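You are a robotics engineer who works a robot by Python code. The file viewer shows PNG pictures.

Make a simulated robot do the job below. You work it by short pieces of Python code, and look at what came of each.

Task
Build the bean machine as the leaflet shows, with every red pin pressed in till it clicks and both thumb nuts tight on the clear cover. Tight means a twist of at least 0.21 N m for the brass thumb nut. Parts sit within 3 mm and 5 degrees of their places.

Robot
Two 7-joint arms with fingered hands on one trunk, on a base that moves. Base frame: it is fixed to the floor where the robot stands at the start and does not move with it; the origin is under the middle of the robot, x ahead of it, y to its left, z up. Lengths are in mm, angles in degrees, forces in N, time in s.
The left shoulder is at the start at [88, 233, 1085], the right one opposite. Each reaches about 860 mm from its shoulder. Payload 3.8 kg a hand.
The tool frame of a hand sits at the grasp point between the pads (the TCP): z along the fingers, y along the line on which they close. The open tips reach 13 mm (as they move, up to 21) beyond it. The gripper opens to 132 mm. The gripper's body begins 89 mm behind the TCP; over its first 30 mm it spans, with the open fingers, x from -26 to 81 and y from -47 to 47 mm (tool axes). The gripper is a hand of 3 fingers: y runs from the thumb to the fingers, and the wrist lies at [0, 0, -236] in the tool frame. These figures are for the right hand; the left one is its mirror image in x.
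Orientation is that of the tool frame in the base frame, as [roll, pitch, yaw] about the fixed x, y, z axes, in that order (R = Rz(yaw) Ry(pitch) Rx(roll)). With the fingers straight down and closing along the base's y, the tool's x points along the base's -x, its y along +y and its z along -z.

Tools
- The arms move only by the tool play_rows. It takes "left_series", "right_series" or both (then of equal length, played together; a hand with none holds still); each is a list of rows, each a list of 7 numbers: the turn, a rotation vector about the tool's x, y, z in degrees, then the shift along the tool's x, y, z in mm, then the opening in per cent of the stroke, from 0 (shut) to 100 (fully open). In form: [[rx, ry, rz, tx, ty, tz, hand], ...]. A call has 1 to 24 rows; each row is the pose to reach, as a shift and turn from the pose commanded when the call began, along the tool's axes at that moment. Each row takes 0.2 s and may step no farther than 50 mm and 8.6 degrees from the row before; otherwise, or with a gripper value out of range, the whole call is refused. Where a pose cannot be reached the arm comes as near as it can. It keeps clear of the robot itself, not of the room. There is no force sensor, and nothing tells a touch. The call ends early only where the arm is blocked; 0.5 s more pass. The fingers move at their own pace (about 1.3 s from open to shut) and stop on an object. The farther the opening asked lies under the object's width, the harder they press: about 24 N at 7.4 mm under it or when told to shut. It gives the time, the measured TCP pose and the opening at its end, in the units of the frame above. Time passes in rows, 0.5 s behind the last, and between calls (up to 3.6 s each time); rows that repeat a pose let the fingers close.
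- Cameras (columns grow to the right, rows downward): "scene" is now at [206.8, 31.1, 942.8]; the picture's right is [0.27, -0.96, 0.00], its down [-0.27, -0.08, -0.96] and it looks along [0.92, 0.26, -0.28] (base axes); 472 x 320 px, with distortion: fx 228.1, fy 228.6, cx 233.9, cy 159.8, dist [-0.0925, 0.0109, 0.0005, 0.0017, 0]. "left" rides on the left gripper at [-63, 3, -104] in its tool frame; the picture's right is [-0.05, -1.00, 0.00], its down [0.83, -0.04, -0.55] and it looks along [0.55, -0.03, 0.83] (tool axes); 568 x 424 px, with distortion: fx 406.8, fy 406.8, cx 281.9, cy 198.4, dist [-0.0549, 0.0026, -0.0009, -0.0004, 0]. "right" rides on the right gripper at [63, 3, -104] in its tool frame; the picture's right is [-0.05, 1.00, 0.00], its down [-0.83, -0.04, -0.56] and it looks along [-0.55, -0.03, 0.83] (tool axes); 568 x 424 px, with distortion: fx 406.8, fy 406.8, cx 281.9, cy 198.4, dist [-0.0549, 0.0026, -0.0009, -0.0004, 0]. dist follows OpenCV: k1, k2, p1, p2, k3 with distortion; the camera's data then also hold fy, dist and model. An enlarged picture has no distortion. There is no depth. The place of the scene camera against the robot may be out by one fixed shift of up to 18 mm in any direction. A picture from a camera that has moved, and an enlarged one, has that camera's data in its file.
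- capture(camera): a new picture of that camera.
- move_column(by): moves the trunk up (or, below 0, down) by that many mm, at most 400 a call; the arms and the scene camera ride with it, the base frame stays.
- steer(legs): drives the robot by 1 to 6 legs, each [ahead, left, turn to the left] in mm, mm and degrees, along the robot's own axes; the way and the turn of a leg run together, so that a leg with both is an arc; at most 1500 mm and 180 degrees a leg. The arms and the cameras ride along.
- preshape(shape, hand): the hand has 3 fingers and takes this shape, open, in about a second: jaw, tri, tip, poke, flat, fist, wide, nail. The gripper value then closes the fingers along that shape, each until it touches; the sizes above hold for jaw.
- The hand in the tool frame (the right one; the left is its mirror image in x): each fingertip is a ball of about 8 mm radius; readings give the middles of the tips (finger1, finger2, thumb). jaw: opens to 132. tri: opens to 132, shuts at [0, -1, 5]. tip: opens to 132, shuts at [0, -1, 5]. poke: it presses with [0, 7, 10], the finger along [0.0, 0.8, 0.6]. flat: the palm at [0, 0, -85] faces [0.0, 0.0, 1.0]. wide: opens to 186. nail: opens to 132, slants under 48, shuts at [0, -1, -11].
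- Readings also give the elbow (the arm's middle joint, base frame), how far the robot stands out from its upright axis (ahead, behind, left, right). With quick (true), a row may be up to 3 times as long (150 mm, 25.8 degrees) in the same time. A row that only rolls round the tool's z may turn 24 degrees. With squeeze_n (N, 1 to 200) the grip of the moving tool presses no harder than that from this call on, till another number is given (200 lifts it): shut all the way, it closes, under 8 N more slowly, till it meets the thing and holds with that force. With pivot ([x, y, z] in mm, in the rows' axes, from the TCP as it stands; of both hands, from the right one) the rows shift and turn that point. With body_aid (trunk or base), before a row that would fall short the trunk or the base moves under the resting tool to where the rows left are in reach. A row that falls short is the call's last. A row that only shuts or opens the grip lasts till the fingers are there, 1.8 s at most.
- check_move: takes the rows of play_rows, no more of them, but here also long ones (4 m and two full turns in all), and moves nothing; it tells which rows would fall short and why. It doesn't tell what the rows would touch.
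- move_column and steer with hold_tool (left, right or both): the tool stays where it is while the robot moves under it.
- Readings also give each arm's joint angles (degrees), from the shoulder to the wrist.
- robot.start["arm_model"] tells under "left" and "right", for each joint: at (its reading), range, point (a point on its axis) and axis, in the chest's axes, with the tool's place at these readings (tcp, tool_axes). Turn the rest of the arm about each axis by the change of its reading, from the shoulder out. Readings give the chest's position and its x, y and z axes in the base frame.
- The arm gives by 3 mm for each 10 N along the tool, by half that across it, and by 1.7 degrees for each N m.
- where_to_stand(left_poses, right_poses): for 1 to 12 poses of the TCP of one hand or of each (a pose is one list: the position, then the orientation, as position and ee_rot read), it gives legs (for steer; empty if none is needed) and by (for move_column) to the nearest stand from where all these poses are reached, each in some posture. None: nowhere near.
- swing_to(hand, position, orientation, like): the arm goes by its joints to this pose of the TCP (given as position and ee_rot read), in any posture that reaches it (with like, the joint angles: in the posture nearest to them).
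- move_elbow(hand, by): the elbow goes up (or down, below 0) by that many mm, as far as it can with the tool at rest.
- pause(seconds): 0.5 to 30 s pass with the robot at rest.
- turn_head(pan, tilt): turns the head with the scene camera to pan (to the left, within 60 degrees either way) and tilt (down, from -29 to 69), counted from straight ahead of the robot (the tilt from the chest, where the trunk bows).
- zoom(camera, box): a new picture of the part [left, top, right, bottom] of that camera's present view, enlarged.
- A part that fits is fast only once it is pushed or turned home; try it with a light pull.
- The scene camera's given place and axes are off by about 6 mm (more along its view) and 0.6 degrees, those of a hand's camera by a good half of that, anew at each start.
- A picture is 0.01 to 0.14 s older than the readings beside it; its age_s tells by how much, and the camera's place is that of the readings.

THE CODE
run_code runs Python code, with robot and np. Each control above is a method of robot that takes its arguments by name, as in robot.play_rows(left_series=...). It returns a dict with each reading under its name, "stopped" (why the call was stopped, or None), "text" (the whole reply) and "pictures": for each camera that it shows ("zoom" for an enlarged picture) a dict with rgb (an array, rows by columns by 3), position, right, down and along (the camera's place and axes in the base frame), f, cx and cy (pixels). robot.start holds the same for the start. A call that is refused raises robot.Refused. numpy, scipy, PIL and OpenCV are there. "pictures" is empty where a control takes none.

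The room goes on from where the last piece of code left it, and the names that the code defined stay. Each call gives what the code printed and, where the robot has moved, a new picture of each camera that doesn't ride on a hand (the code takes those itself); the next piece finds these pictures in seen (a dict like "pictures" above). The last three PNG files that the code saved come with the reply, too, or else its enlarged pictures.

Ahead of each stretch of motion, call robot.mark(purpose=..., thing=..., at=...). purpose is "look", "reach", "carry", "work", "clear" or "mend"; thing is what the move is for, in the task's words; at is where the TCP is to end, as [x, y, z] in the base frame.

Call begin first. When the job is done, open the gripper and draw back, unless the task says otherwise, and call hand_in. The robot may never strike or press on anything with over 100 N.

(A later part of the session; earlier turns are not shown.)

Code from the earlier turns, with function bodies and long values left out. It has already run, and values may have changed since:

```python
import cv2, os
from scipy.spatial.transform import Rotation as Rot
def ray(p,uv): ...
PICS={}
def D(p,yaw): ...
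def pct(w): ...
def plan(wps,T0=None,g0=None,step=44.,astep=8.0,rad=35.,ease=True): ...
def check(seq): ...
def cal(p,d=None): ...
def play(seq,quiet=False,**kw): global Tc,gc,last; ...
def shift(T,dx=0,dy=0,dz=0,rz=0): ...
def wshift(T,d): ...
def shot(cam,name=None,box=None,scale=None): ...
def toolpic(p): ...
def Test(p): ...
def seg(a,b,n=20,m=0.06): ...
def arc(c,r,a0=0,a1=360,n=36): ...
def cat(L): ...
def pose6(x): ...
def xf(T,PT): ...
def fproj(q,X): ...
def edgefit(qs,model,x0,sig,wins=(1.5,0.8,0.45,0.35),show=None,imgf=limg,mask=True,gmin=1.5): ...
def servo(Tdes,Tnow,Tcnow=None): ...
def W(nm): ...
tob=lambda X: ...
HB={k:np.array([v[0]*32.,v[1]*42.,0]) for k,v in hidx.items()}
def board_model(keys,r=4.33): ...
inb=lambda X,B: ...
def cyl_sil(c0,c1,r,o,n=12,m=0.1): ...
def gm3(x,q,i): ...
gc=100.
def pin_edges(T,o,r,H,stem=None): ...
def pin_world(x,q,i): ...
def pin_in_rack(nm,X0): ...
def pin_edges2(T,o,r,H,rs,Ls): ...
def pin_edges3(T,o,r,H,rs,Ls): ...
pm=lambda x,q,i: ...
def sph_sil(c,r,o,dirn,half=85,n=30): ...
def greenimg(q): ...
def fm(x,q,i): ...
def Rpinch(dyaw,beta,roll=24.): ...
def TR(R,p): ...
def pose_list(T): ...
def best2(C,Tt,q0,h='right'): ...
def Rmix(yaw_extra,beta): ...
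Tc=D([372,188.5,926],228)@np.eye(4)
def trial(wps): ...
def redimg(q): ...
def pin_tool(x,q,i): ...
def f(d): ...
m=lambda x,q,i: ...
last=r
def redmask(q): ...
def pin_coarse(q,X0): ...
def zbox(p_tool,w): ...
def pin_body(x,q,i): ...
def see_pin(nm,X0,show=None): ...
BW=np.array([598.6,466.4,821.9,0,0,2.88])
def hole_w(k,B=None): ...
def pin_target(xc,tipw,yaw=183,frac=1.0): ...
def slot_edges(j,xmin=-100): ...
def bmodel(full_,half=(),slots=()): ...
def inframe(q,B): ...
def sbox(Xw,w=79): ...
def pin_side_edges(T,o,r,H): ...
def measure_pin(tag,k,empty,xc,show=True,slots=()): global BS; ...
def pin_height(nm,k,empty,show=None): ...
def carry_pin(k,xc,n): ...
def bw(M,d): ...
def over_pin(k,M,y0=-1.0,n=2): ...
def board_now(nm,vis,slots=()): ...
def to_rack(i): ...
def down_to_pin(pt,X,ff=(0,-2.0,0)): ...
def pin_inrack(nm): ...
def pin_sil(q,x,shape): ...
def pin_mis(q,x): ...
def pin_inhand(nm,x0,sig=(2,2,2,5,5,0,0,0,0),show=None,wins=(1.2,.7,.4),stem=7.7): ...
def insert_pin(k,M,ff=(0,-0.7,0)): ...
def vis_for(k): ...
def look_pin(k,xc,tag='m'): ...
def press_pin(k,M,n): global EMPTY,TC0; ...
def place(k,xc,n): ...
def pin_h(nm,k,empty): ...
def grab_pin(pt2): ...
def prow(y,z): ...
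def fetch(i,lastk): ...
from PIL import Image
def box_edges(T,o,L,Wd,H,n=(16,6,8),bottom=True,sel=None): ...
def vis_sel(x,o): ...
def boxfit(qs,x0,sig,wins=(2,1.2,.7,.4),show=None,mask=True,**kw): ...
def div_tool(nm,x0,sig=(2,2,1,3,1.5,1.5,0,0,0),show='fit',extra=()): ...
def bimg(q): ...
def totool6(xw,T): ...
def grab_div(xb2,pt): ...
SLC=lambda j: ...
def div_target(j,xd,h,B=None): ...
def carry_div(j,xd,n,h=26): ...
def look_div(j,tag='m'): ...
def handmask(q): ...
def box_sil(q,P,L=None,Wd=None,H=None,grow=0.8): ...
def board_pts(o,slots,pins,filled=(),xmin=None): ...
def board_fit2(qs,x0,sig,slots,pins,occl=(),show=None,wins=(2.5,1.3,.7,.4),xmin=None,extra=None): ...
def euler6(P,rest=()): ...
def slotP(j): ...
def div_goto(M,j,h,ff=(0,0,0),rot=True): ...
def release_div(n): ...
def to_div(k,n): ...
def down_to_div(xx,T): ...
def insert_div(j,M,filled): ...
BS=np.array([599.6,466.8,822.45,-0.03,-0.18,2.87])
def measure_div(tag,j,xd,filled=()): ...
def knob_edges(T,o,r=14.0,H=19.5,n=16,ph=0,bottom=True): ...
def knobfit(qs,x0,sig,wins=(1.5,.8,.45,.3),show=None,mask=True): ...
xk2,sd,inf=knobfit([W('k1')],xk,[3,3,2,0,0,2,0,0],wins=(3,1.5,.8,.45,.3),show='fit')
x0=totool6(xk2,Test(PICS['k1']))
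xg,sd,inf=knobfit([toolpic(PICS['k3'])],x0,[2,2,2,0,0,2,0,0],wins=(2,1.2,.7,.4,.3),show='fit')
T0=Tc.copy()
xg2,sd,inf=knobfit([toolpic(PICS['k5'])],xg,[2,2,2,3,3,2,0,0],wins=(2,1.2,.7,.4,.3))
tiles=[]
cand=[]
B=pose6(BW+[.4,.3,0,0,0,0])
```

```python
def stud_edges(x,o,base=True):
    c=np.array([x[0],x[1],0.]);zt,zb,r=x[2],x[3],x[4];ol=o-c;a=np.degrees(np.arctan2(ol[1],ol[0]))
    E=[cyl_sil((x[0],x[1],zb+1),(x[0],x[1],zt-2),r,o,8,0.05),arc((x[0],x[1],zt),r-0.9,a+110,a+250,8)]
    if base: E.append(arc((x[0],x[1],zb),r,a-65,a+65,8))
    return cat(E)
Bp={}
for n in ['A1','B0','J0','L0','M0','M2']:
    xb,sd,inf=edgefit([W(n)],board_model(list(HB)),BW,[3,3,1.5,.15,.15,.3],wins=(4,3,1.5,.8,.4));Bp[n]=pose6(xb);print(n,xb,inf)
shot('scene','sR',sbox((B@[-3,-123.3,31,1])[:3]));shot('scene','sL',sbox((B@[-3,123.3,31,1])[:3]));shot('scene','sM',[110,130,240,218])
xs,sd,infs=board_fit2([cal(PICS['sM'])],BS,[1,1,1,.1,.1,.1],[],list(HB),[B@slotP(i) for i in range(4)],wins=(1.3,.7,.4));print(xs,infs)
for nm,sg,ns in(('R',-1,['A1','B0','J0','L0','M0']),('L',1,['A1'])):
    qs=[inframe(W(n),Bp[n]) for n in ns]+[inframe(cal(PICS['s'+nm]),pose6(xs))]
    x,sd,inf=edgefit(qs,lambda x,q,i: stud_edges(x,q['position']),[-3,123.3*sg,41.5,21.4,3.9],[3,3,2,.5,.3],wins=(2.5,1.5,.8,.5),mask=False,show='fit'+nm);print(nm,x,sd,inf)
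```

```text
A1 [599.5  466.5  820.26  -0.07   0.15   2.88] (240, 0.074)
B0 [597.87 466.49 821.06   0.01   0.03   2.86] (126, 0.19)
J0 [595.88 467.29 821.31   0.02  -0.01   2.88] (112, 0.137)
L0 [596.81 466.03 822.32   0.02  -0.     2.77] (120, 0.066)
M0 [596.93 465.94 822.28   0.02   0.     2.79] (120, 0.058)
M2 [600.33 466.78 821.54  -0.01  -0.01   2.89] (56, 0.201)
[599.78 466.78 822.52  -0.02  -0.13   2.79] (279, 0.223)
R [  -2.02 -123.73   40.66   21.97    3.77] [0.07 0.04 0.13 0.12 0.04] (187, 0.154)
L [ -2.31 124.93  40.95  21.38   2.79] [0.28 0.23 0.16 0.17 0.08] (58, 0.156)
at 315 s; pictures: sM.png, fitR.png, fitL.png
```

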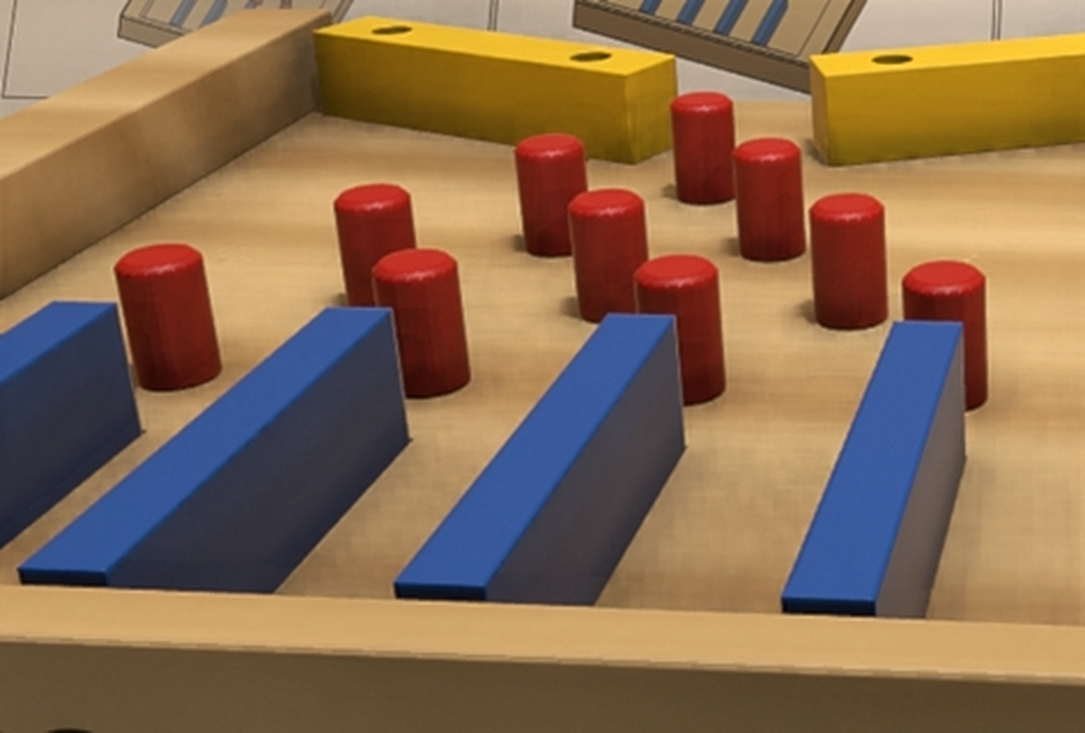

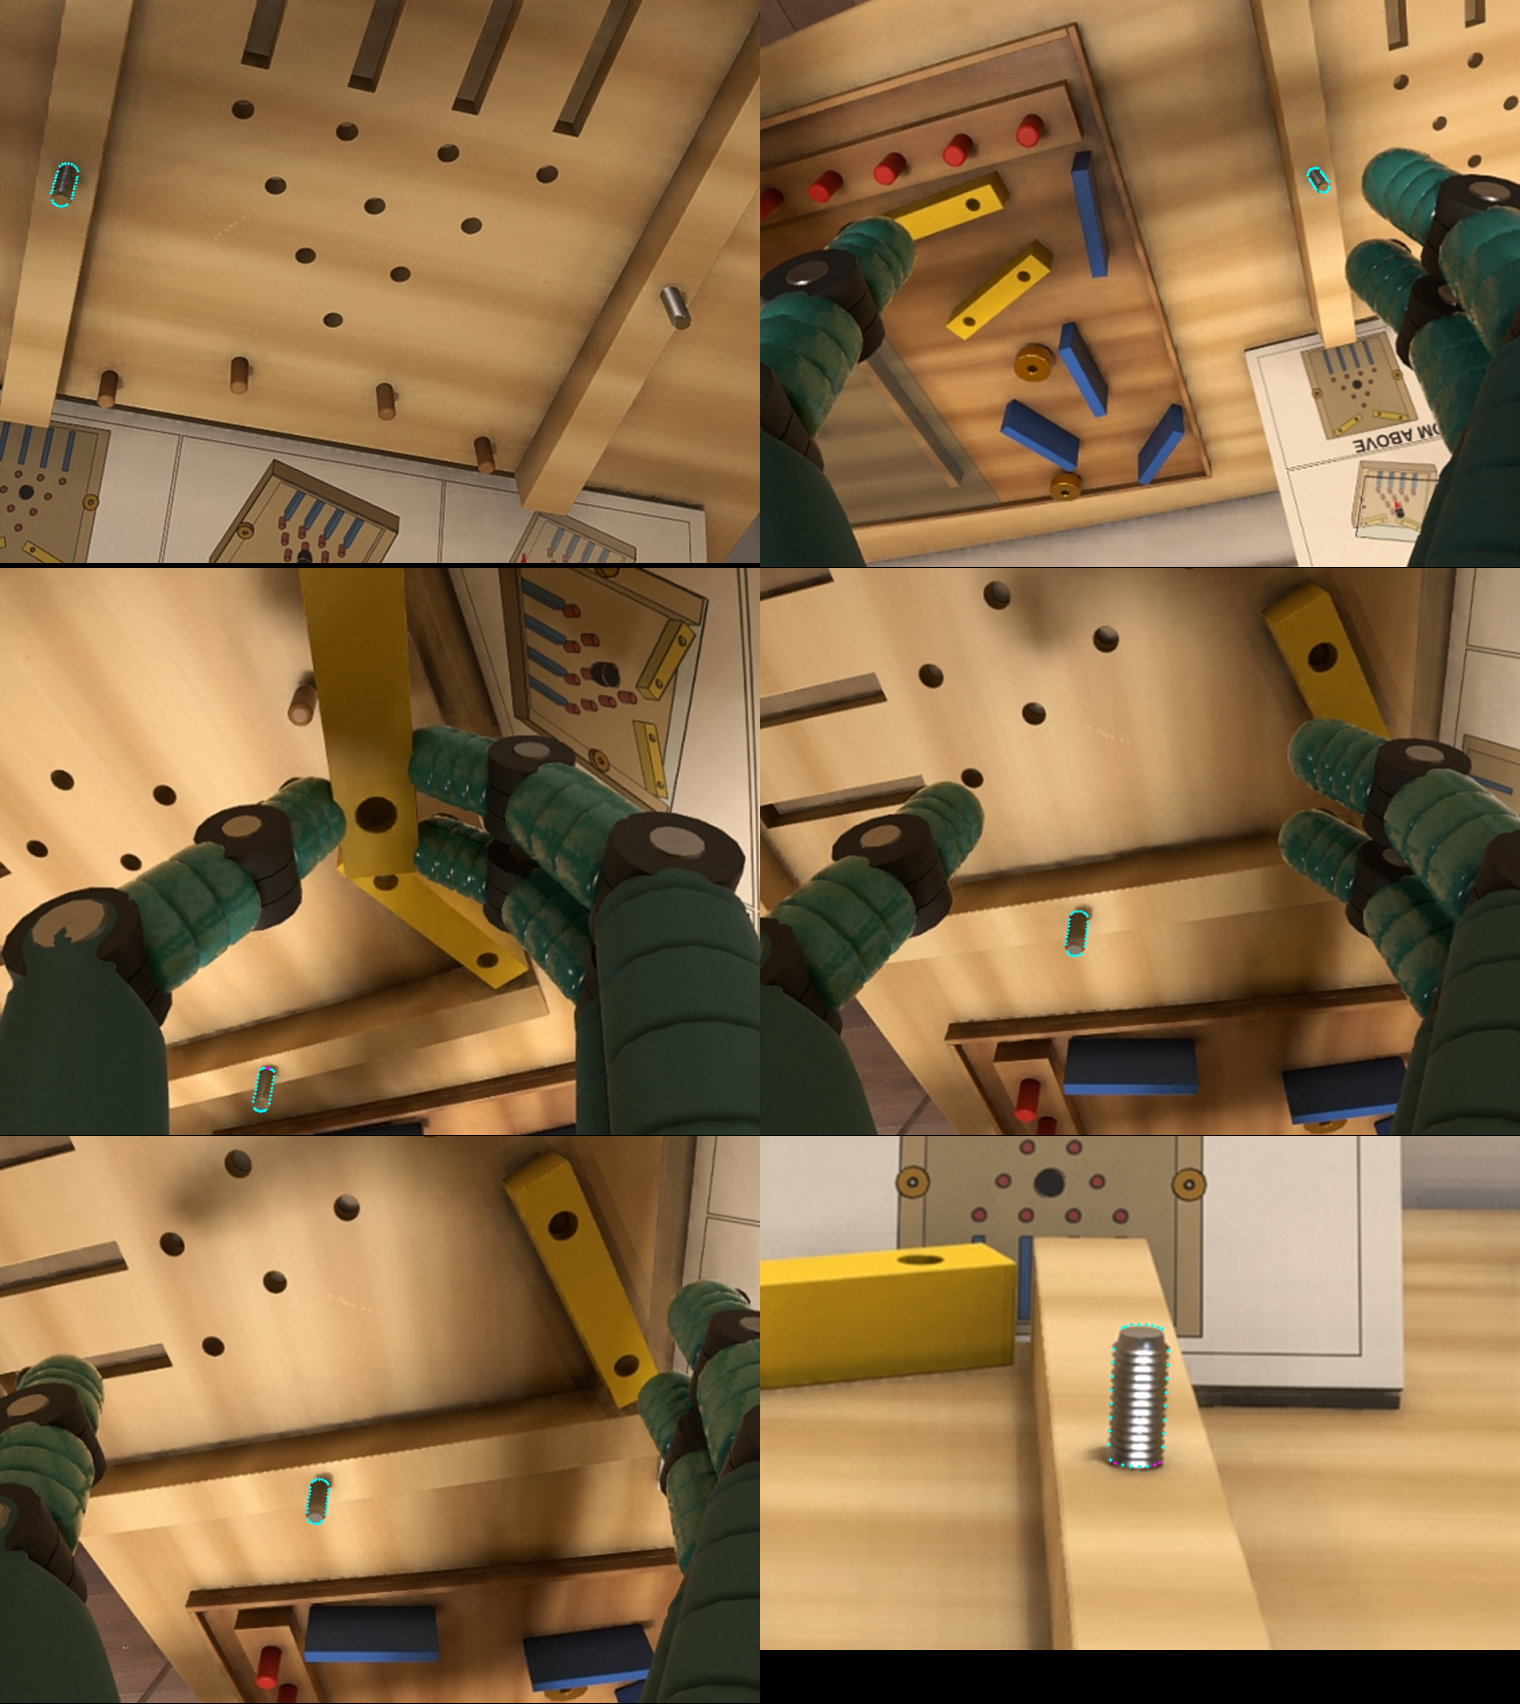

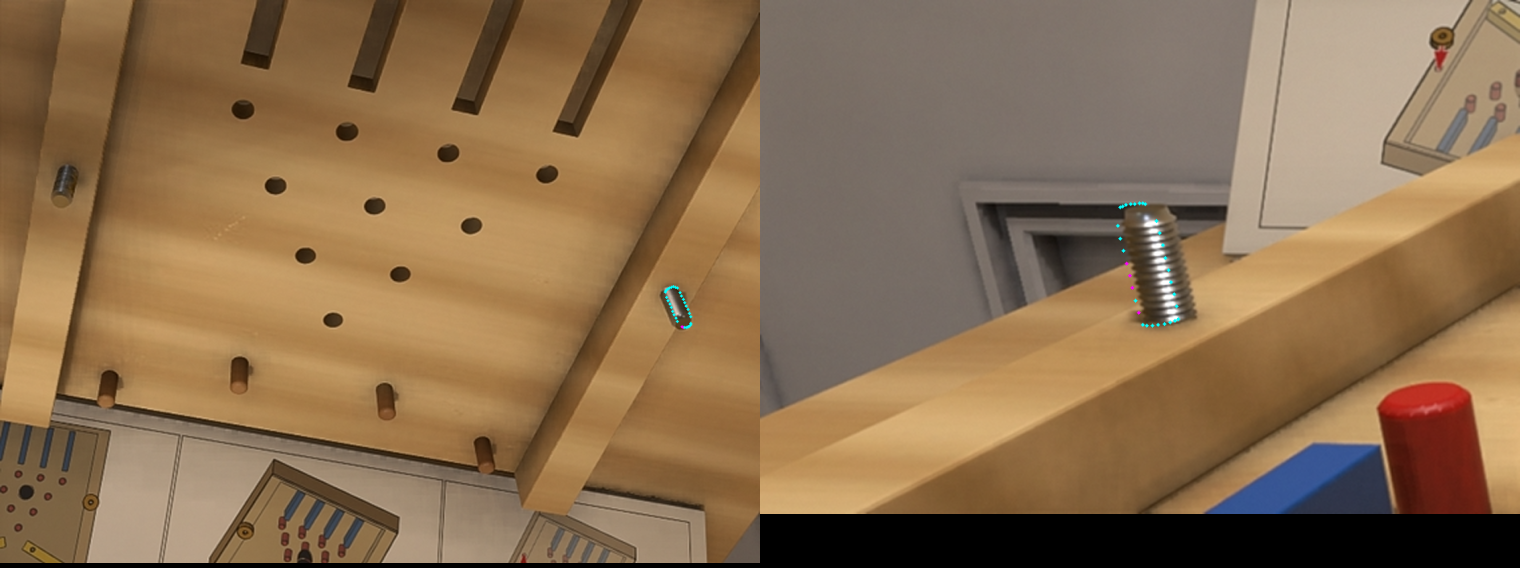

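```python
STUD={'R':np.array([-2.0,-123.6,41.]),'L':np.array([-2.0,123.6,41.])}
B=pose6([599.1,466.7,821.9,0,0,2.87])
Rt=Rot.from_euler('x',0.6,degrees=True).as_matrix()@D([0,0,0],183.9)[:3,:3]
kn=(B@[-2,0,41+8+5+28.2,1])[:3]
Th=TR(Rt,kn-Rt@np.array([-2.5,2.1,-10.2])-np.array([-0.3,0.3,1.5]))
print(Th[:3,3])
T0=Tc.copy()
wps=[(wshift(T0,[-8,10,42]),None),(D([615,110,920],182),None),(TR(Rt,[Th[0,3],Th[1,3]-10,917]),None),(Th,None)]
seq=plan(wps,step=36,rad=70)
# gentle start and stop for the wide sheet
P=np.array([s[0][:3,3] for s in seq]);print(len(seq));print(P.round(0).tolist())
print(check(seq))
```

```text
[595.05 464.14 892.38]
19
[[739.0, -106.0, 897.0], [724.0, -81.0, 914.0], [706.0, -50.0, 919.0], [689.0, -19.0, 919.0], [671.0, 12.0, 919.0], [653.0, 42.0, 919.0], [637.0, 74.0, 920.0], [624.0, 107.0, 920.0], [616.0, 141.0, 920.0], [611.0, 177.0, 919.0], [609.0, 212.0, 919.0], [607.0, 248.0, 919.0], [605.0, 283.0, 918.0], [603.0, 318.0, 918.0], [601.0, 354.0, 918.0], [599.0, 389.0, 918.0], [597.0, 425.0, 916.0], [595.0, 458.0, 905.0], [595.0, 464.0, 892.0]]
every row is in reach
right fingertips at the last pose, as now bent (base frame): [[582.0, 480.0, 892.0], [606.0, 483.0, 892.0], [596.0, 446.0, 892.0]]
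at 315 s; pictures: scene
```

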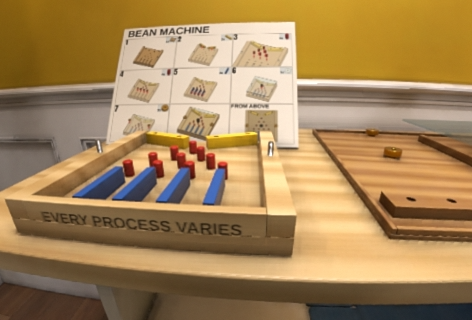

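```python
def ease_path(wps,step,rad,astep=8.0,nease=3):
    fine=plan(wps,step=step/20,astep=astep/20,rad=rad,ease=False);n=len(fine)
    N=int(np.ceil(n/20))+nease;w=np.ones(N)
    for i in range(nease): w[i]=(i+1)/(nease+1);w[-1-i]=(i+0.7)/(nease+1)
    s=np.cumsum(w)/w.sum()*n
    return [fine[int(min(n-1,max(0,round(x)-1)))] for x in s]
seq=ease_path(wps,36,60);print(len(seq))
play(seq)
def look_cov(tag):
    shot('right',tag+'k',[190,115,380,257]);shot('right',tag+'0')
    shot('scene',tag+'R',sbox((B@[-2,-123.6,42,1])[:3]));shot('scene',tag+'L',sbox((B@[-2,123.6,42,1])[:3]))
look_cov('u')
```

```text
21
t 319.2 pos [596.5, 465.0, 895.3] [178.9, -0.2, -176.5] w 22.9 err [1.4 0.9 2.9] [ 0.48  0.27 -0.4 ]
at 319 s; pictures: scene, u0.png, uR.png, uL.png
```

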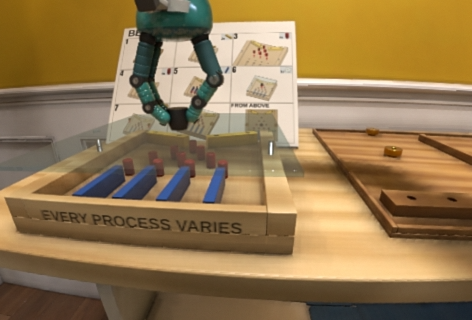

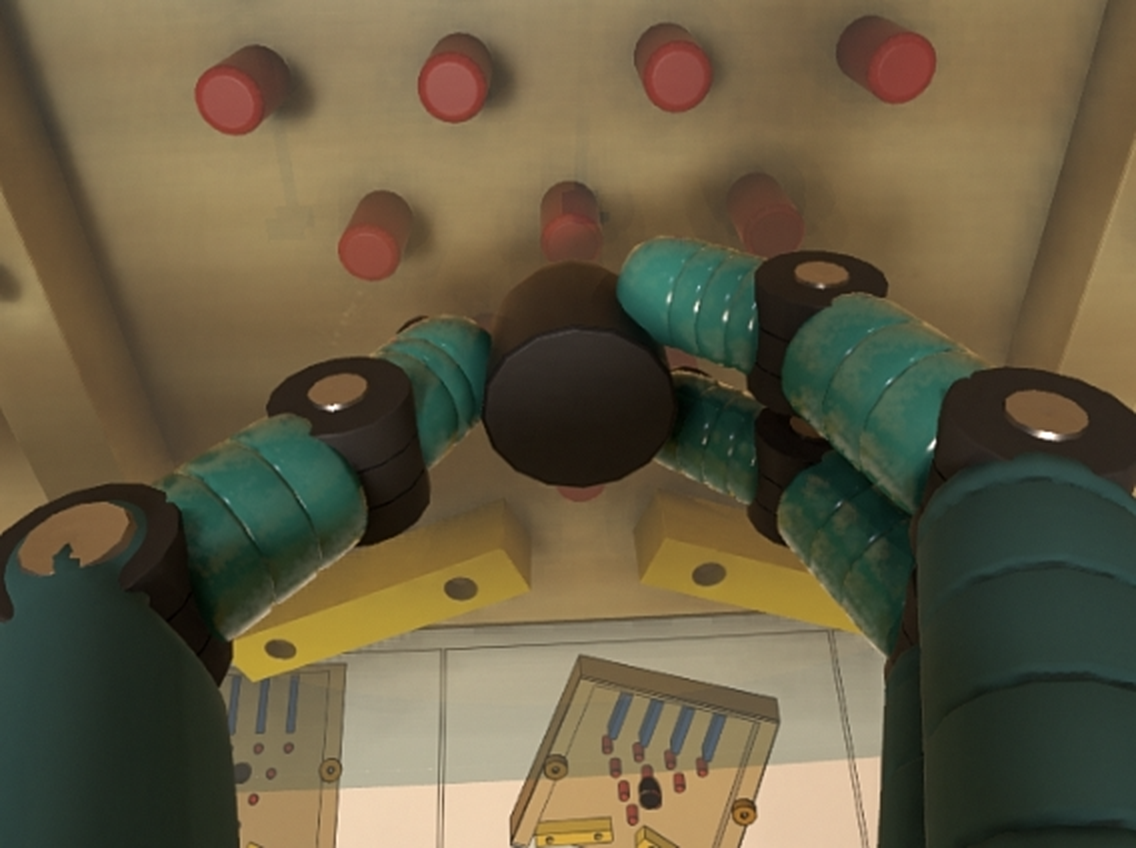

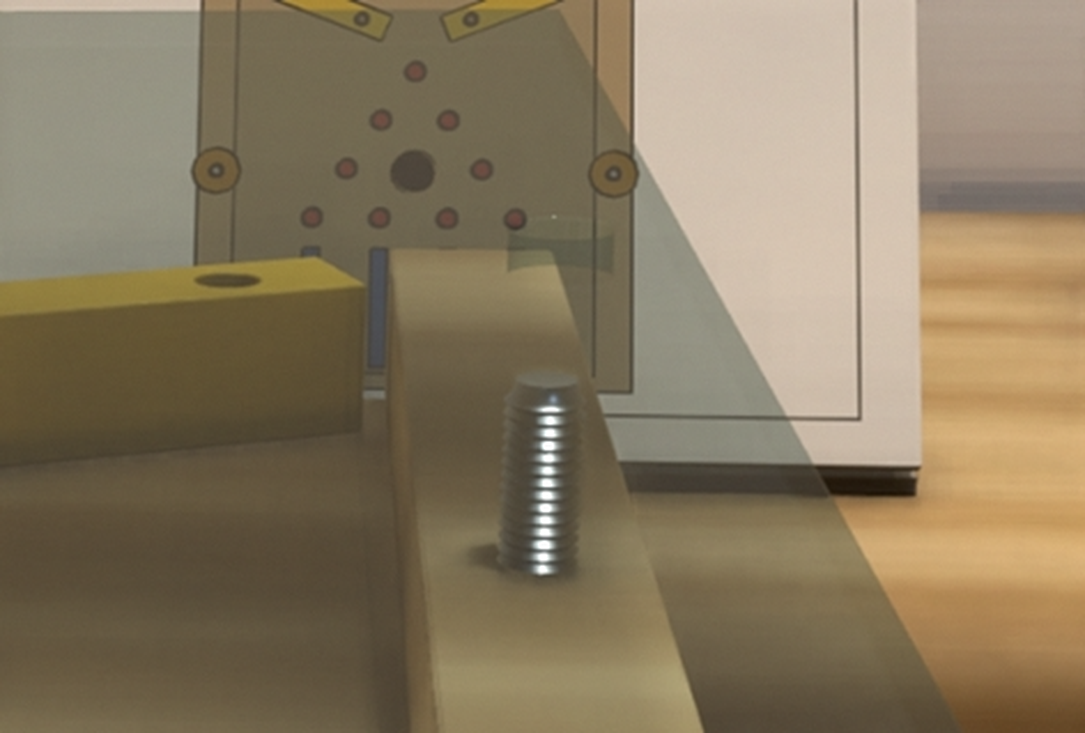

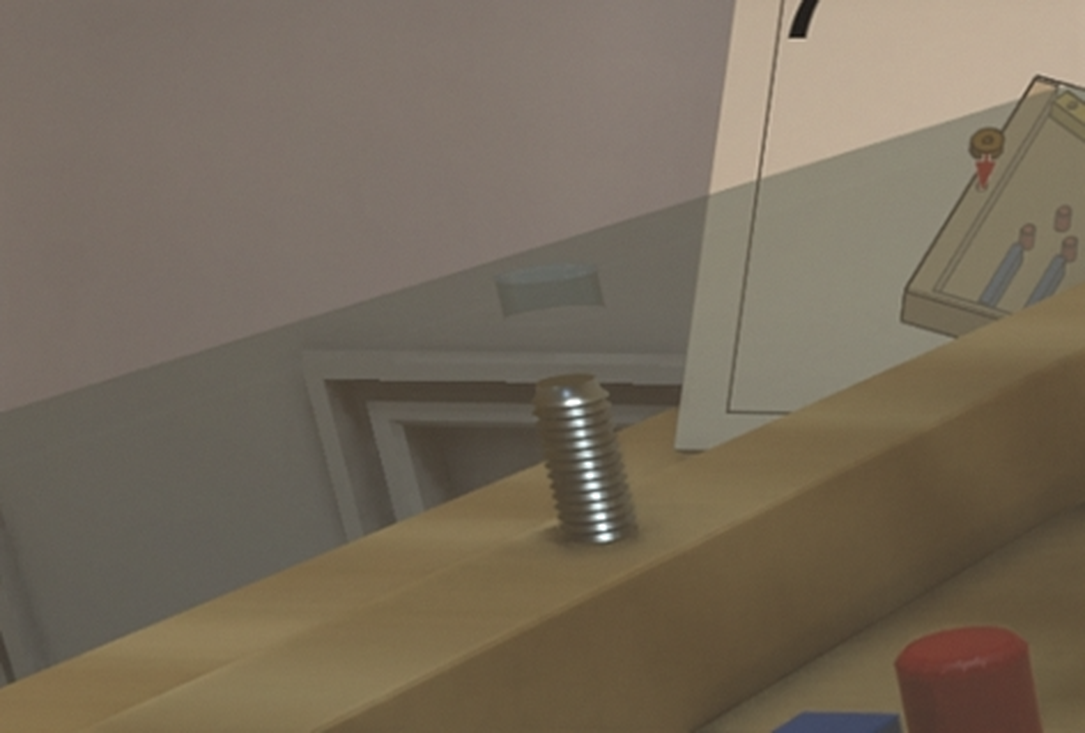

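```python
def stud_pts(s,o):
    x=[STUD[s][0],STUD[s][1],41.0,22,3.85]
    return cat([cyl_sil((x[0],x[1],23),(x[0],x[1],39),3.85,o,10,0.05)])
def scene_board(names,x0=None,show=None):
    qs=[cal(PICS[n]) for n in names];B0=pose6(BS);bases=[]
    for q in qs:
        o=inb(q['position'],B0)
        E=[seg((-144,-134,22),(-144,134,22),30),seg((-144,-135.2,22),(140,-135.2,22),20)]
        bases.append(cat(E))
    return qs
shot('scene','uF',[0,110,320,250]);shot('scene','uM',[110,100,240,188]);shot('scene','uFR',[240,140,330,201]);shot('scene','uFL',[15,130,105,191])
xbh,sd,inf=board_fit2([W('u0')],BW+[.4,.3,0,0,0,0],[2,2,1,.12,.12,.15],[],['h3R','h3MR','h3ML','h3L','h2R','h2L'],show='fitb');print(xbh,inf)
xg3,sd,inf=knobfit([toolpic(PICS['uk'])],xg,[2,2,2,0,0,2,0,0],wins=(2,1.2,.7,.4,.3));print(xg3,inf)
Pk=np.linalg.inv(pose6(xbh))@Test(PICS['u0'])@pose6(xg3);print('knob in board',euler6(Pk))
```

```text
[600.04 467.15 822.33   0.02   0.09   2.82] (186, 0.049)
[  -2.82    2.11   -9.56  179.41    0.17 -180.07   14.04   18.51] (54, 0.051)
knob in board [-1.31 -0.62 82.83  0.41 -0.07  0.69]
at 319 s; pictures: uFR.png, uFL.png, fitb.png
```

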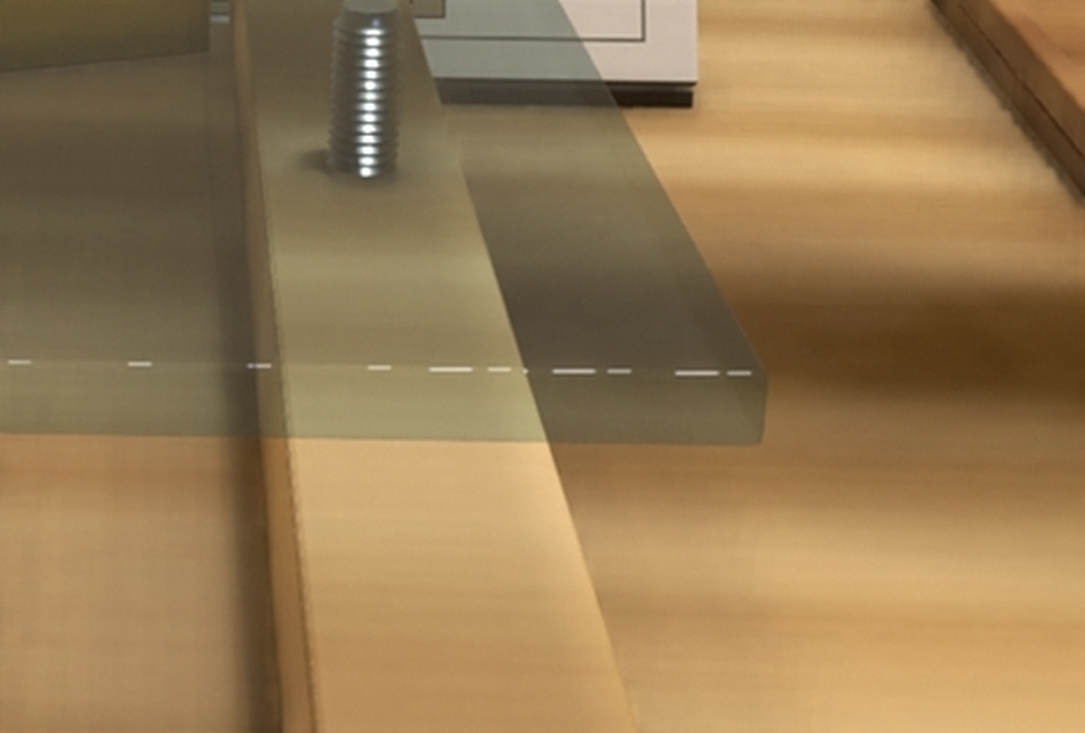

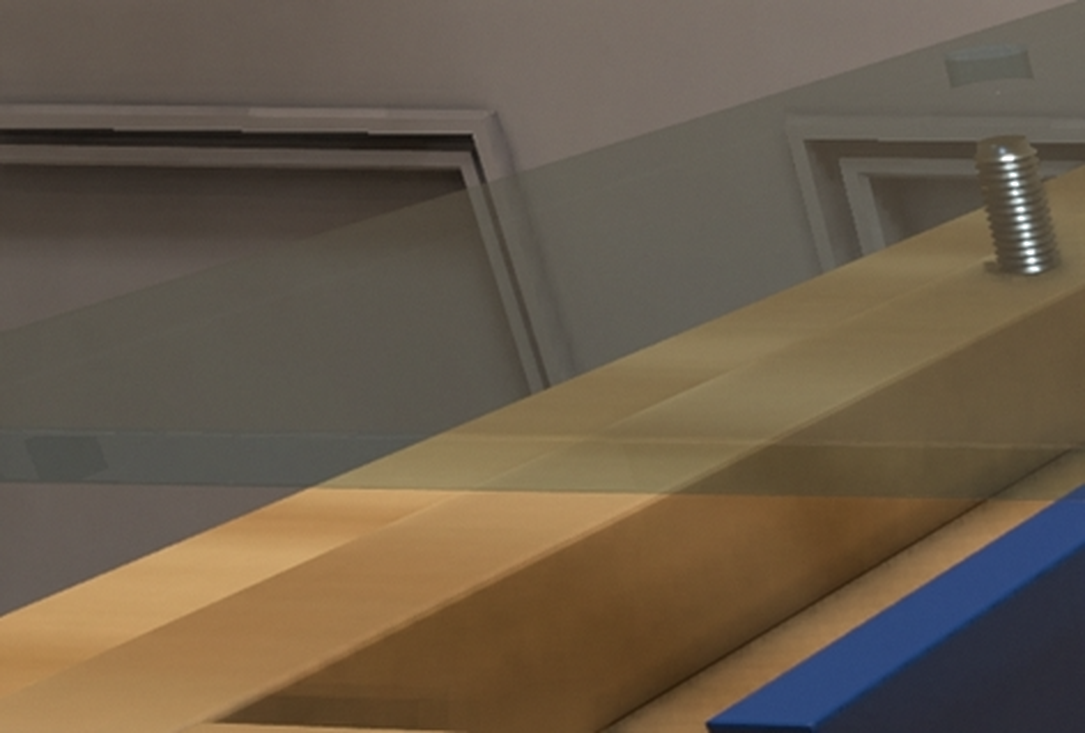

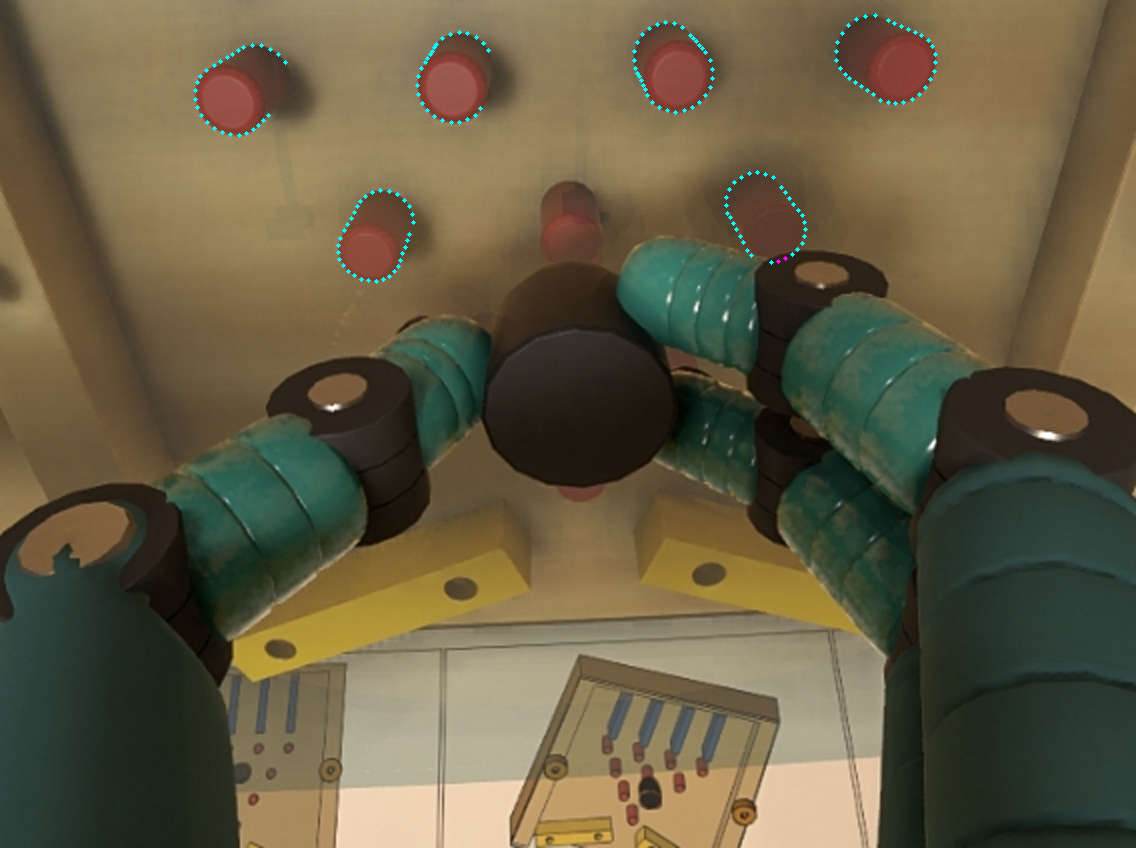

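```python
def cov_edges(x,o,scene):
    T=pose6(x);a,b,t=x[6],x[7],x[8];ol=T[:3,:3].T@(o-T[:3,3])
    E=[seg((a,-b,t),(a,b,t),40)]
    if scene:
        E+=[seg((-a,-b,t),(a,-b,t),40),seg((-a,b,t),(a,b,t),40),seg((-a,-b,0),(-a,b,0),40)]
    return xf(T,cat(E))
def fit_cover(tag,holes=None,studs=None,x0=None,show='fit'):
    xbh,sd,inf=board_fit2([W(tag+'0')],BW+[.4,.3,0,0,0,0],[2,2,1,.12,.12,.15],[],['h3R','h3MR','h3ML','h3L','h2R','h2L']);Bh=pose6(xbh)
    xg3,sd,infk=knobfit([toolpic(PICS[tag+'k'])],xg,[2,2,2,0,0,2,0,0],wins=(2,1.2,.7,.4,.3))
    T=Test(PICS[tag+'0']);Pk=np.linalg.inv(Bh)@T@pose6(xg3)
    xs,sd,infs=board_fit2([cal(PICS[tag+'M'])],BS,[.7,.7,.7,.1,.1,.1],[],list(HB),[B@slotP(i) for i in range(4)],wins=(1.3,.7,.4));Bs=pose6(xs)
    qs=[inframe(W(tag+'0'),Bh)]+[inframe(cal(PICS[tag+n]),Bs) for n in('R','L','FR','FL')]
    kp=Pk[:3,3]
    x0=np.r_[kp[0],kp[1],kp[2]-32.7,0,0,0,142,135,4] if x0 is None else x0
    x,sd,infc=edgefit(qs,lambda x,q,i: cov_edges(x,q['position'],i>0),x0,[.3,.3,1.5,1,1,1,2,1,.3],wins=(4,2.5,1.5,.8,.5),mask=False,show=show,gmin=.6)
    print('board',xbh,inf,'scene',xs,infs,'knob',euler6(Pk),'\ncover',x,sd,infc)
    return dict(x=x,qs=qs,Bh=Bh,T=T,kp=kp)
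C=fit_cover('u')
def lat(q,uv,X):
    o,v=ray(q,np.array(uv)/2.3-.28);n=np.array([-v[1],v[0],0]);n/=np.linalg.norm(n);t=((X-o)[:2]@v[:2])/(v[:2]@v[:2]);P=o+v*t
    return round(float((P-X)@n),2),round(float(P[2]-X[2]),2)
for s,q,st,ho in(('R',C['qs'][1],(547,377),(560,273)),('L',C['qs'][2],(565,379),(553.5,312))):
    H=(pose6(C['x'])@[0,STUD[s][1],0,1])[:3];print(s,'stud resid',lat(q,st,STUD[s]),'hole',H-STUD[s],'resid',lat(q,ho,H))
```

```text
board [600.04 467.15 822.33   0.02   0.09   2.82] (186, 0.049) scene [599.95 466.9  822.59  -0.06  -0.12   2.89] (250, 0.216) knob [-1.31 -0.62 82.83  0.41 -0.07  0.69] 
cover [ -1.11  -0.91  49.88  -0.36   0.63   0.44 141.85 135.21   3.77] [0.26 0.23 0.21 0.03 0.03 0.03 0.31 0.31 0.25] (149, 0.019)
R stud resid (-0.29, -0.61) hole [ 1.85 -0.91  9.65] resid (-0.28, -0.47)
L stud resid (-0.52, -0.34) hole [-0.06 -0.92  8.1 ] resid (-0.24, -0.5)
at 319 s; pictures: fit.png
```

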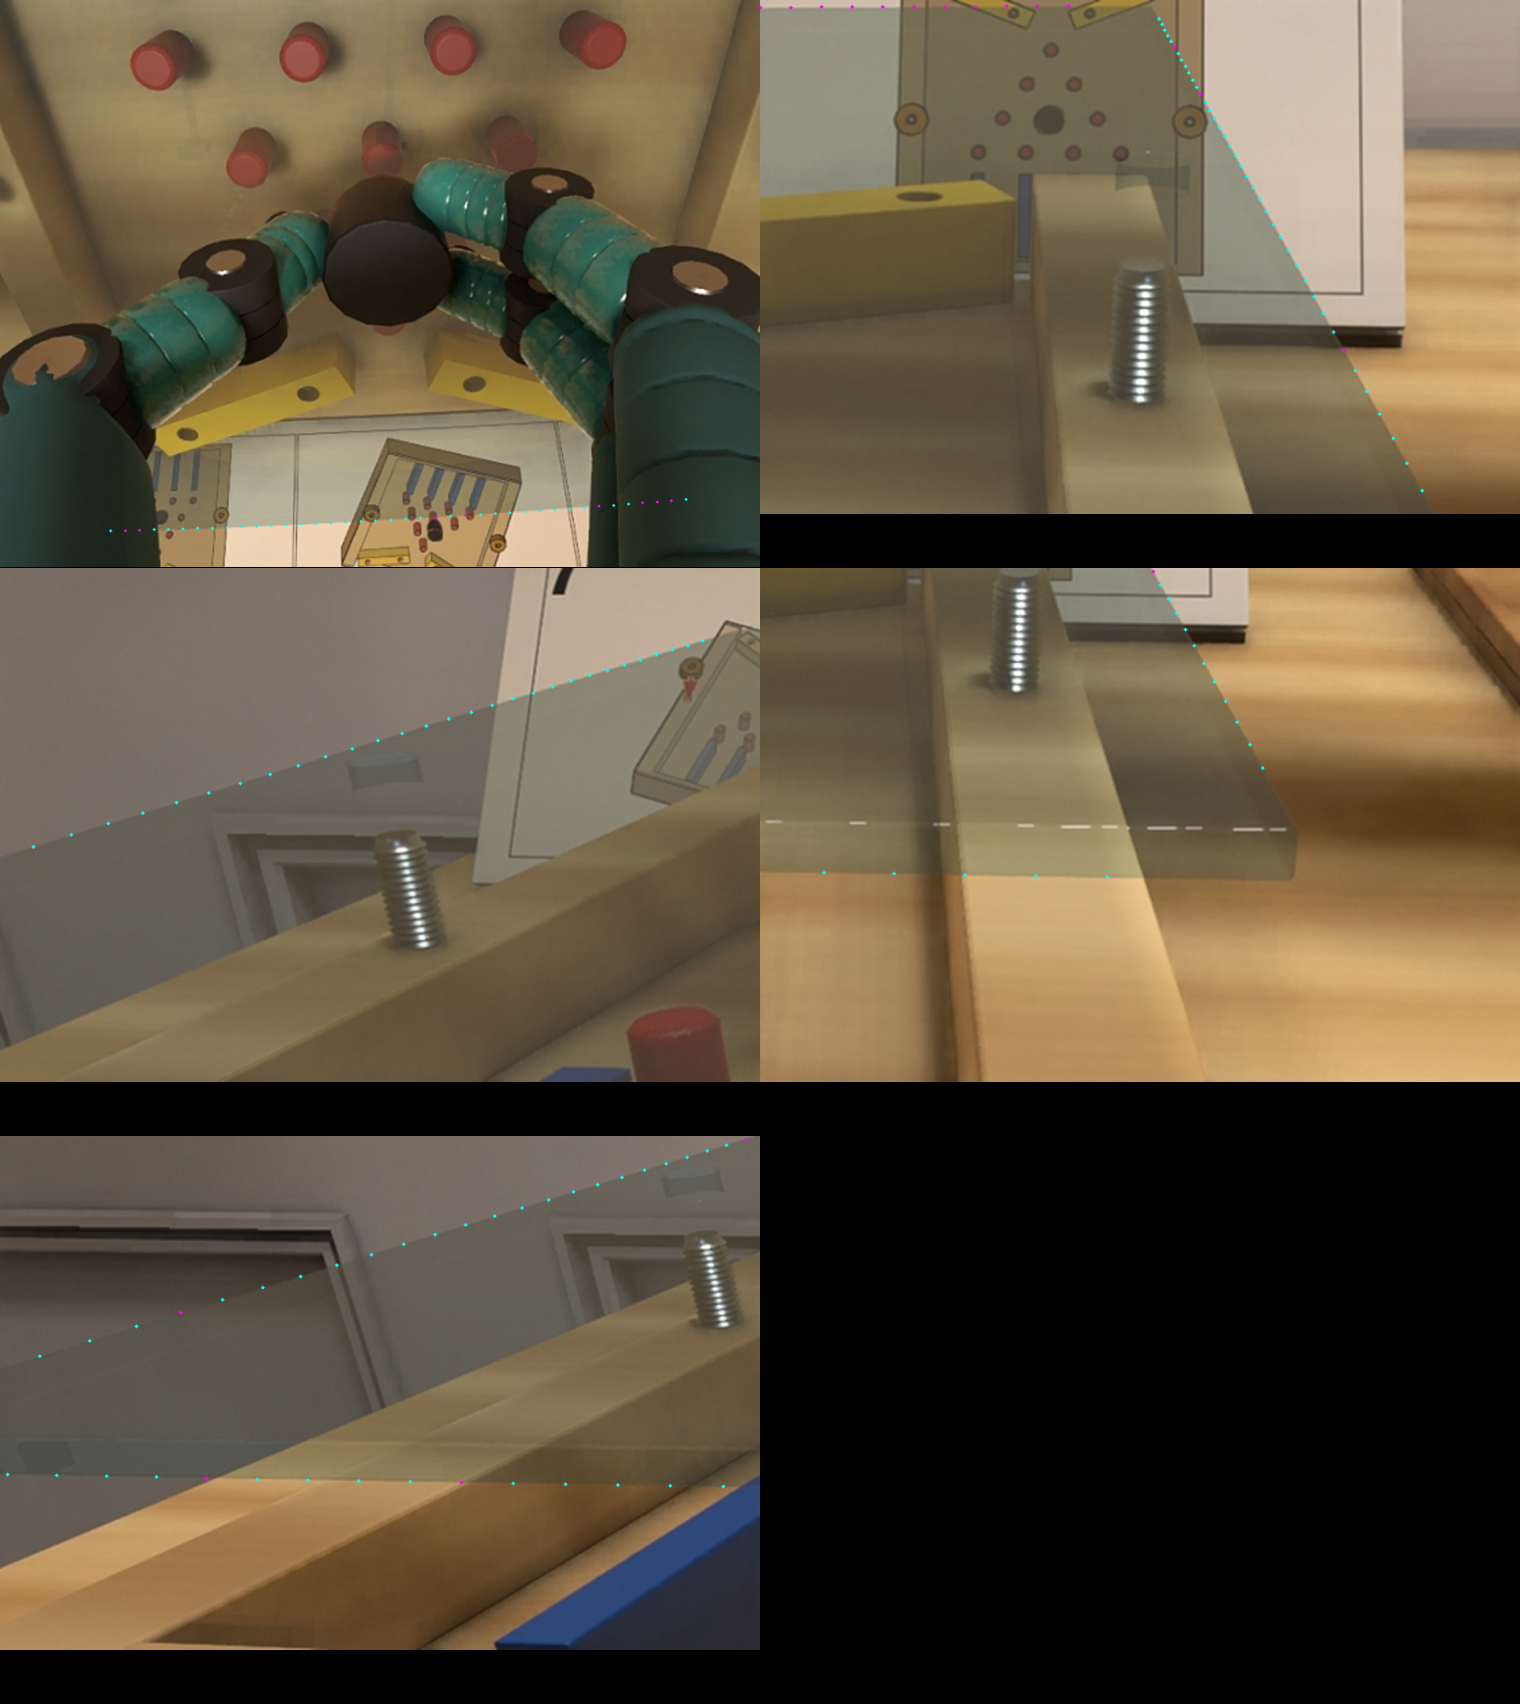

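```python
def cov_goto(C,z,ff=(0,0,0)):
    P=np.eye(4);P[:3,3]=np.array([-2.0,0,z])+ff
    Tdes=C['Bh']@P@np.linalg.inv(pose6(C['x']))@np.linalg.inv(C['Bh'])@C['T']
    return servo(Tdes,C['T'])
def look_cov(tag):
    shot('scene',tag+'M',[110,100,240,188]);shot('scene',tag+'FR',[240,140,330,201]);shot('scene',tag+'FL',[15,130,105,191])
    shot('right',tag+'k',[190,115,380,257]);shot('right',tag+'0')
    shot('scene',tag+'R',sbox((B@[-2,-123.6,42,1])[:3]));shot('scene',tag+'L',sbox((B@[-2,123.6,42,1])[:3]))
T1=cov_goto(C,43.3)
play([(wshift(T1,[0,0,2.5]),gc),(T1,gc)])
look_cov('v')
C=fit_cover('v',x0=np.r_[-2,0,43.3,0,0,0,141.85,135.2,3.8],show=None) if False else None
x0=None
def fit_cover2(tag):
    C0=fit_cover(tag,show=None);return C0
C=fit_cover2('v')
for s in 'RL': print(s,(pose6(C['x'])@[0,STUD[s][1],0,1])[:3]-STUD[s])
```

```text
t 319.8 pos [593.3, 464.8, 890.0] [178.8, 0.7, -177.0] w 22.9 err [-0.5 -0.1  4.2] [ 0.25 -0.01 -0.45]
board [598.83 467.23 822.05   0.     0.06   2.88] (179, 0.044) scene [599.93 466.88 822.48  -0.04  -0.14   2.88] (247, 0.223) knob [-2.52 -0.34 76.42  0.65 -0.91 -0.06] 
cover [ -1.99  -0.66  43.77  -0.07  -0.01  -0.09 141.95 135.13   3.49] [0.24 0.19 0.22 0.03 0.03 0.03 0.29 0.22 0.24] (165, 0.027)
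R [-0.2  -0.66  2.92]
L [ 0.21 -0.66  2.62]
at 320 s; pictures: scene, v0.png, vR.png, vL.png
```

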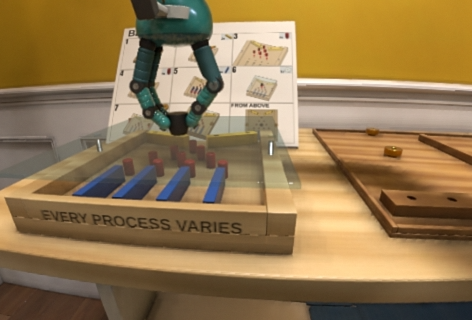

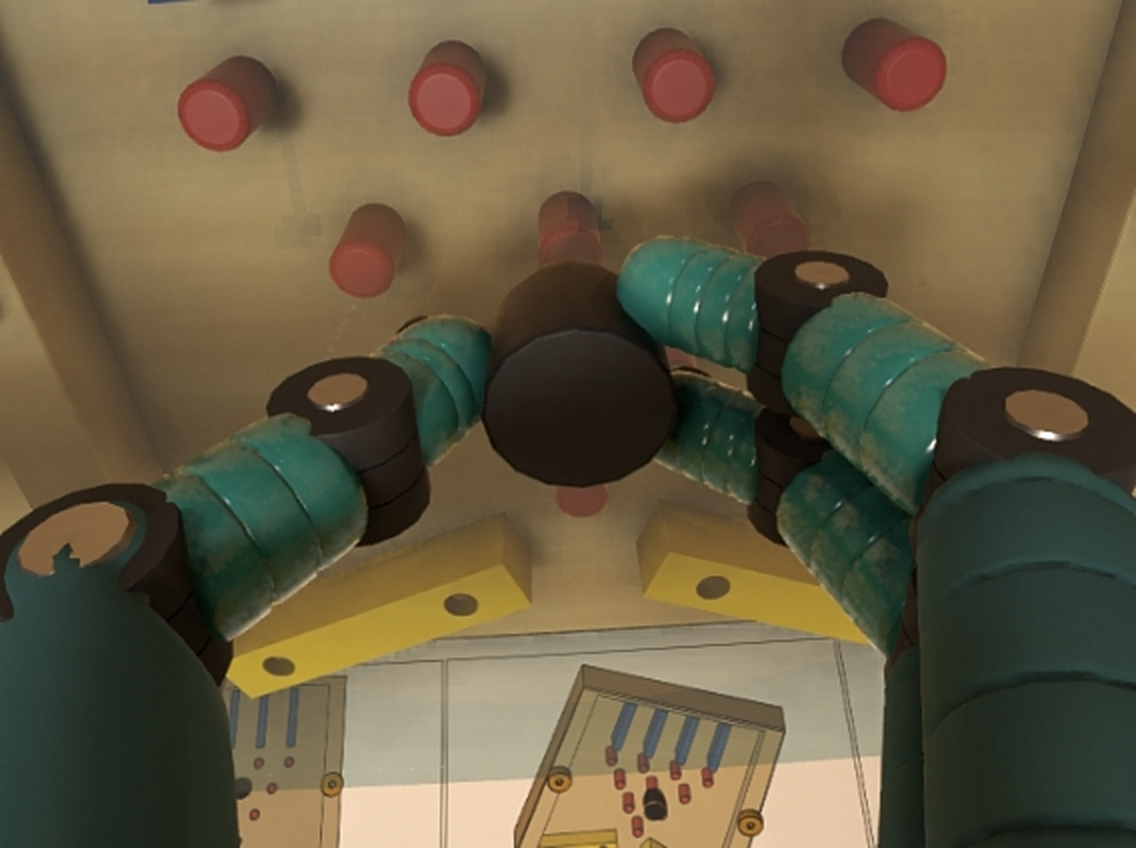

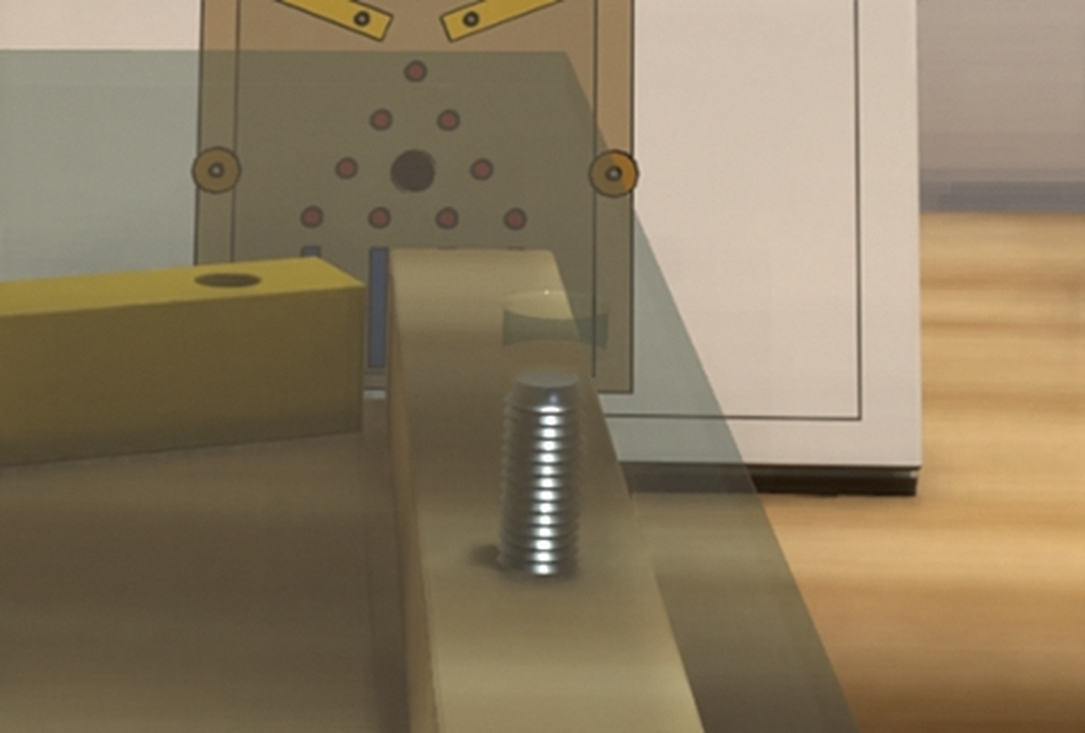

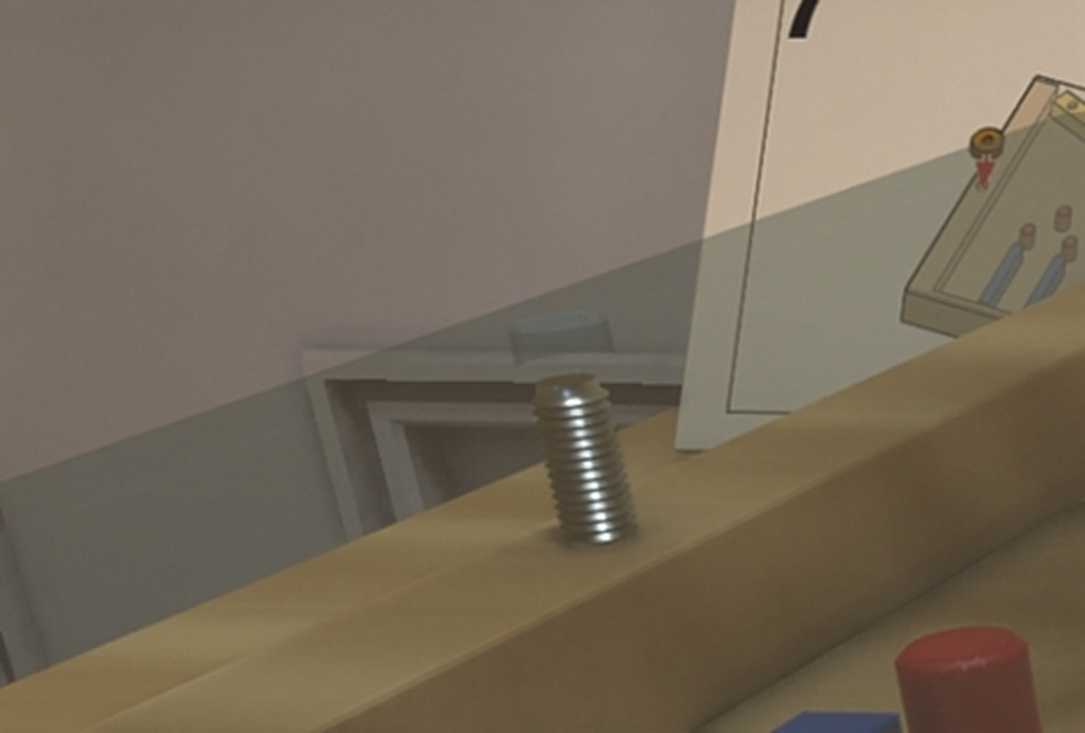

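```python
T1=wshift(Tc,C['Bh'][:3,:3]@[0.1,0.55,0])
play([(wshift(T1,[0,0,-2]),gc),(wshift(T1,[0,0,-5]),gc),(wshift(T1,[0,0,-9]),gc)])
look_cov('w')
C=fit_cover2('w')
for s in 'RL': print(s,(pose6(C['x'])@[0,STUD[s][1],0,1])[:3]-STUD[s])
```

```text
t 320.9 pos [594.9, 464.7, 879.8] [178.8, 0.6, -177.0] w 22.9 err [ 1.  -0.7  3. ] [ 0.25  0.09 -0.45]
board [599.37 467.2  822.59   0.03   0.09   2.86] (179, 0.044) scene [599.92 466.94 822.46  -0.05  -0.13   2.88] (252, 0.237) knob [-2.01 -0.15 66.49  0.68 -0.82  0.07] 
cover [ -1.5   -0.45  33.75  -0.09   0.15   0.   141.71 135.11   3.56] [0.24 0.18 0.23 0.03 0.03 0.03 0.27 0.22 0.25] (169, 0.034)
R [ 0.5  -0.45 -7.05]
L [ 0.49 -0.45 -7.45]
at 321 s; pictures: scene, w0.png, wR.png, wL.png
```

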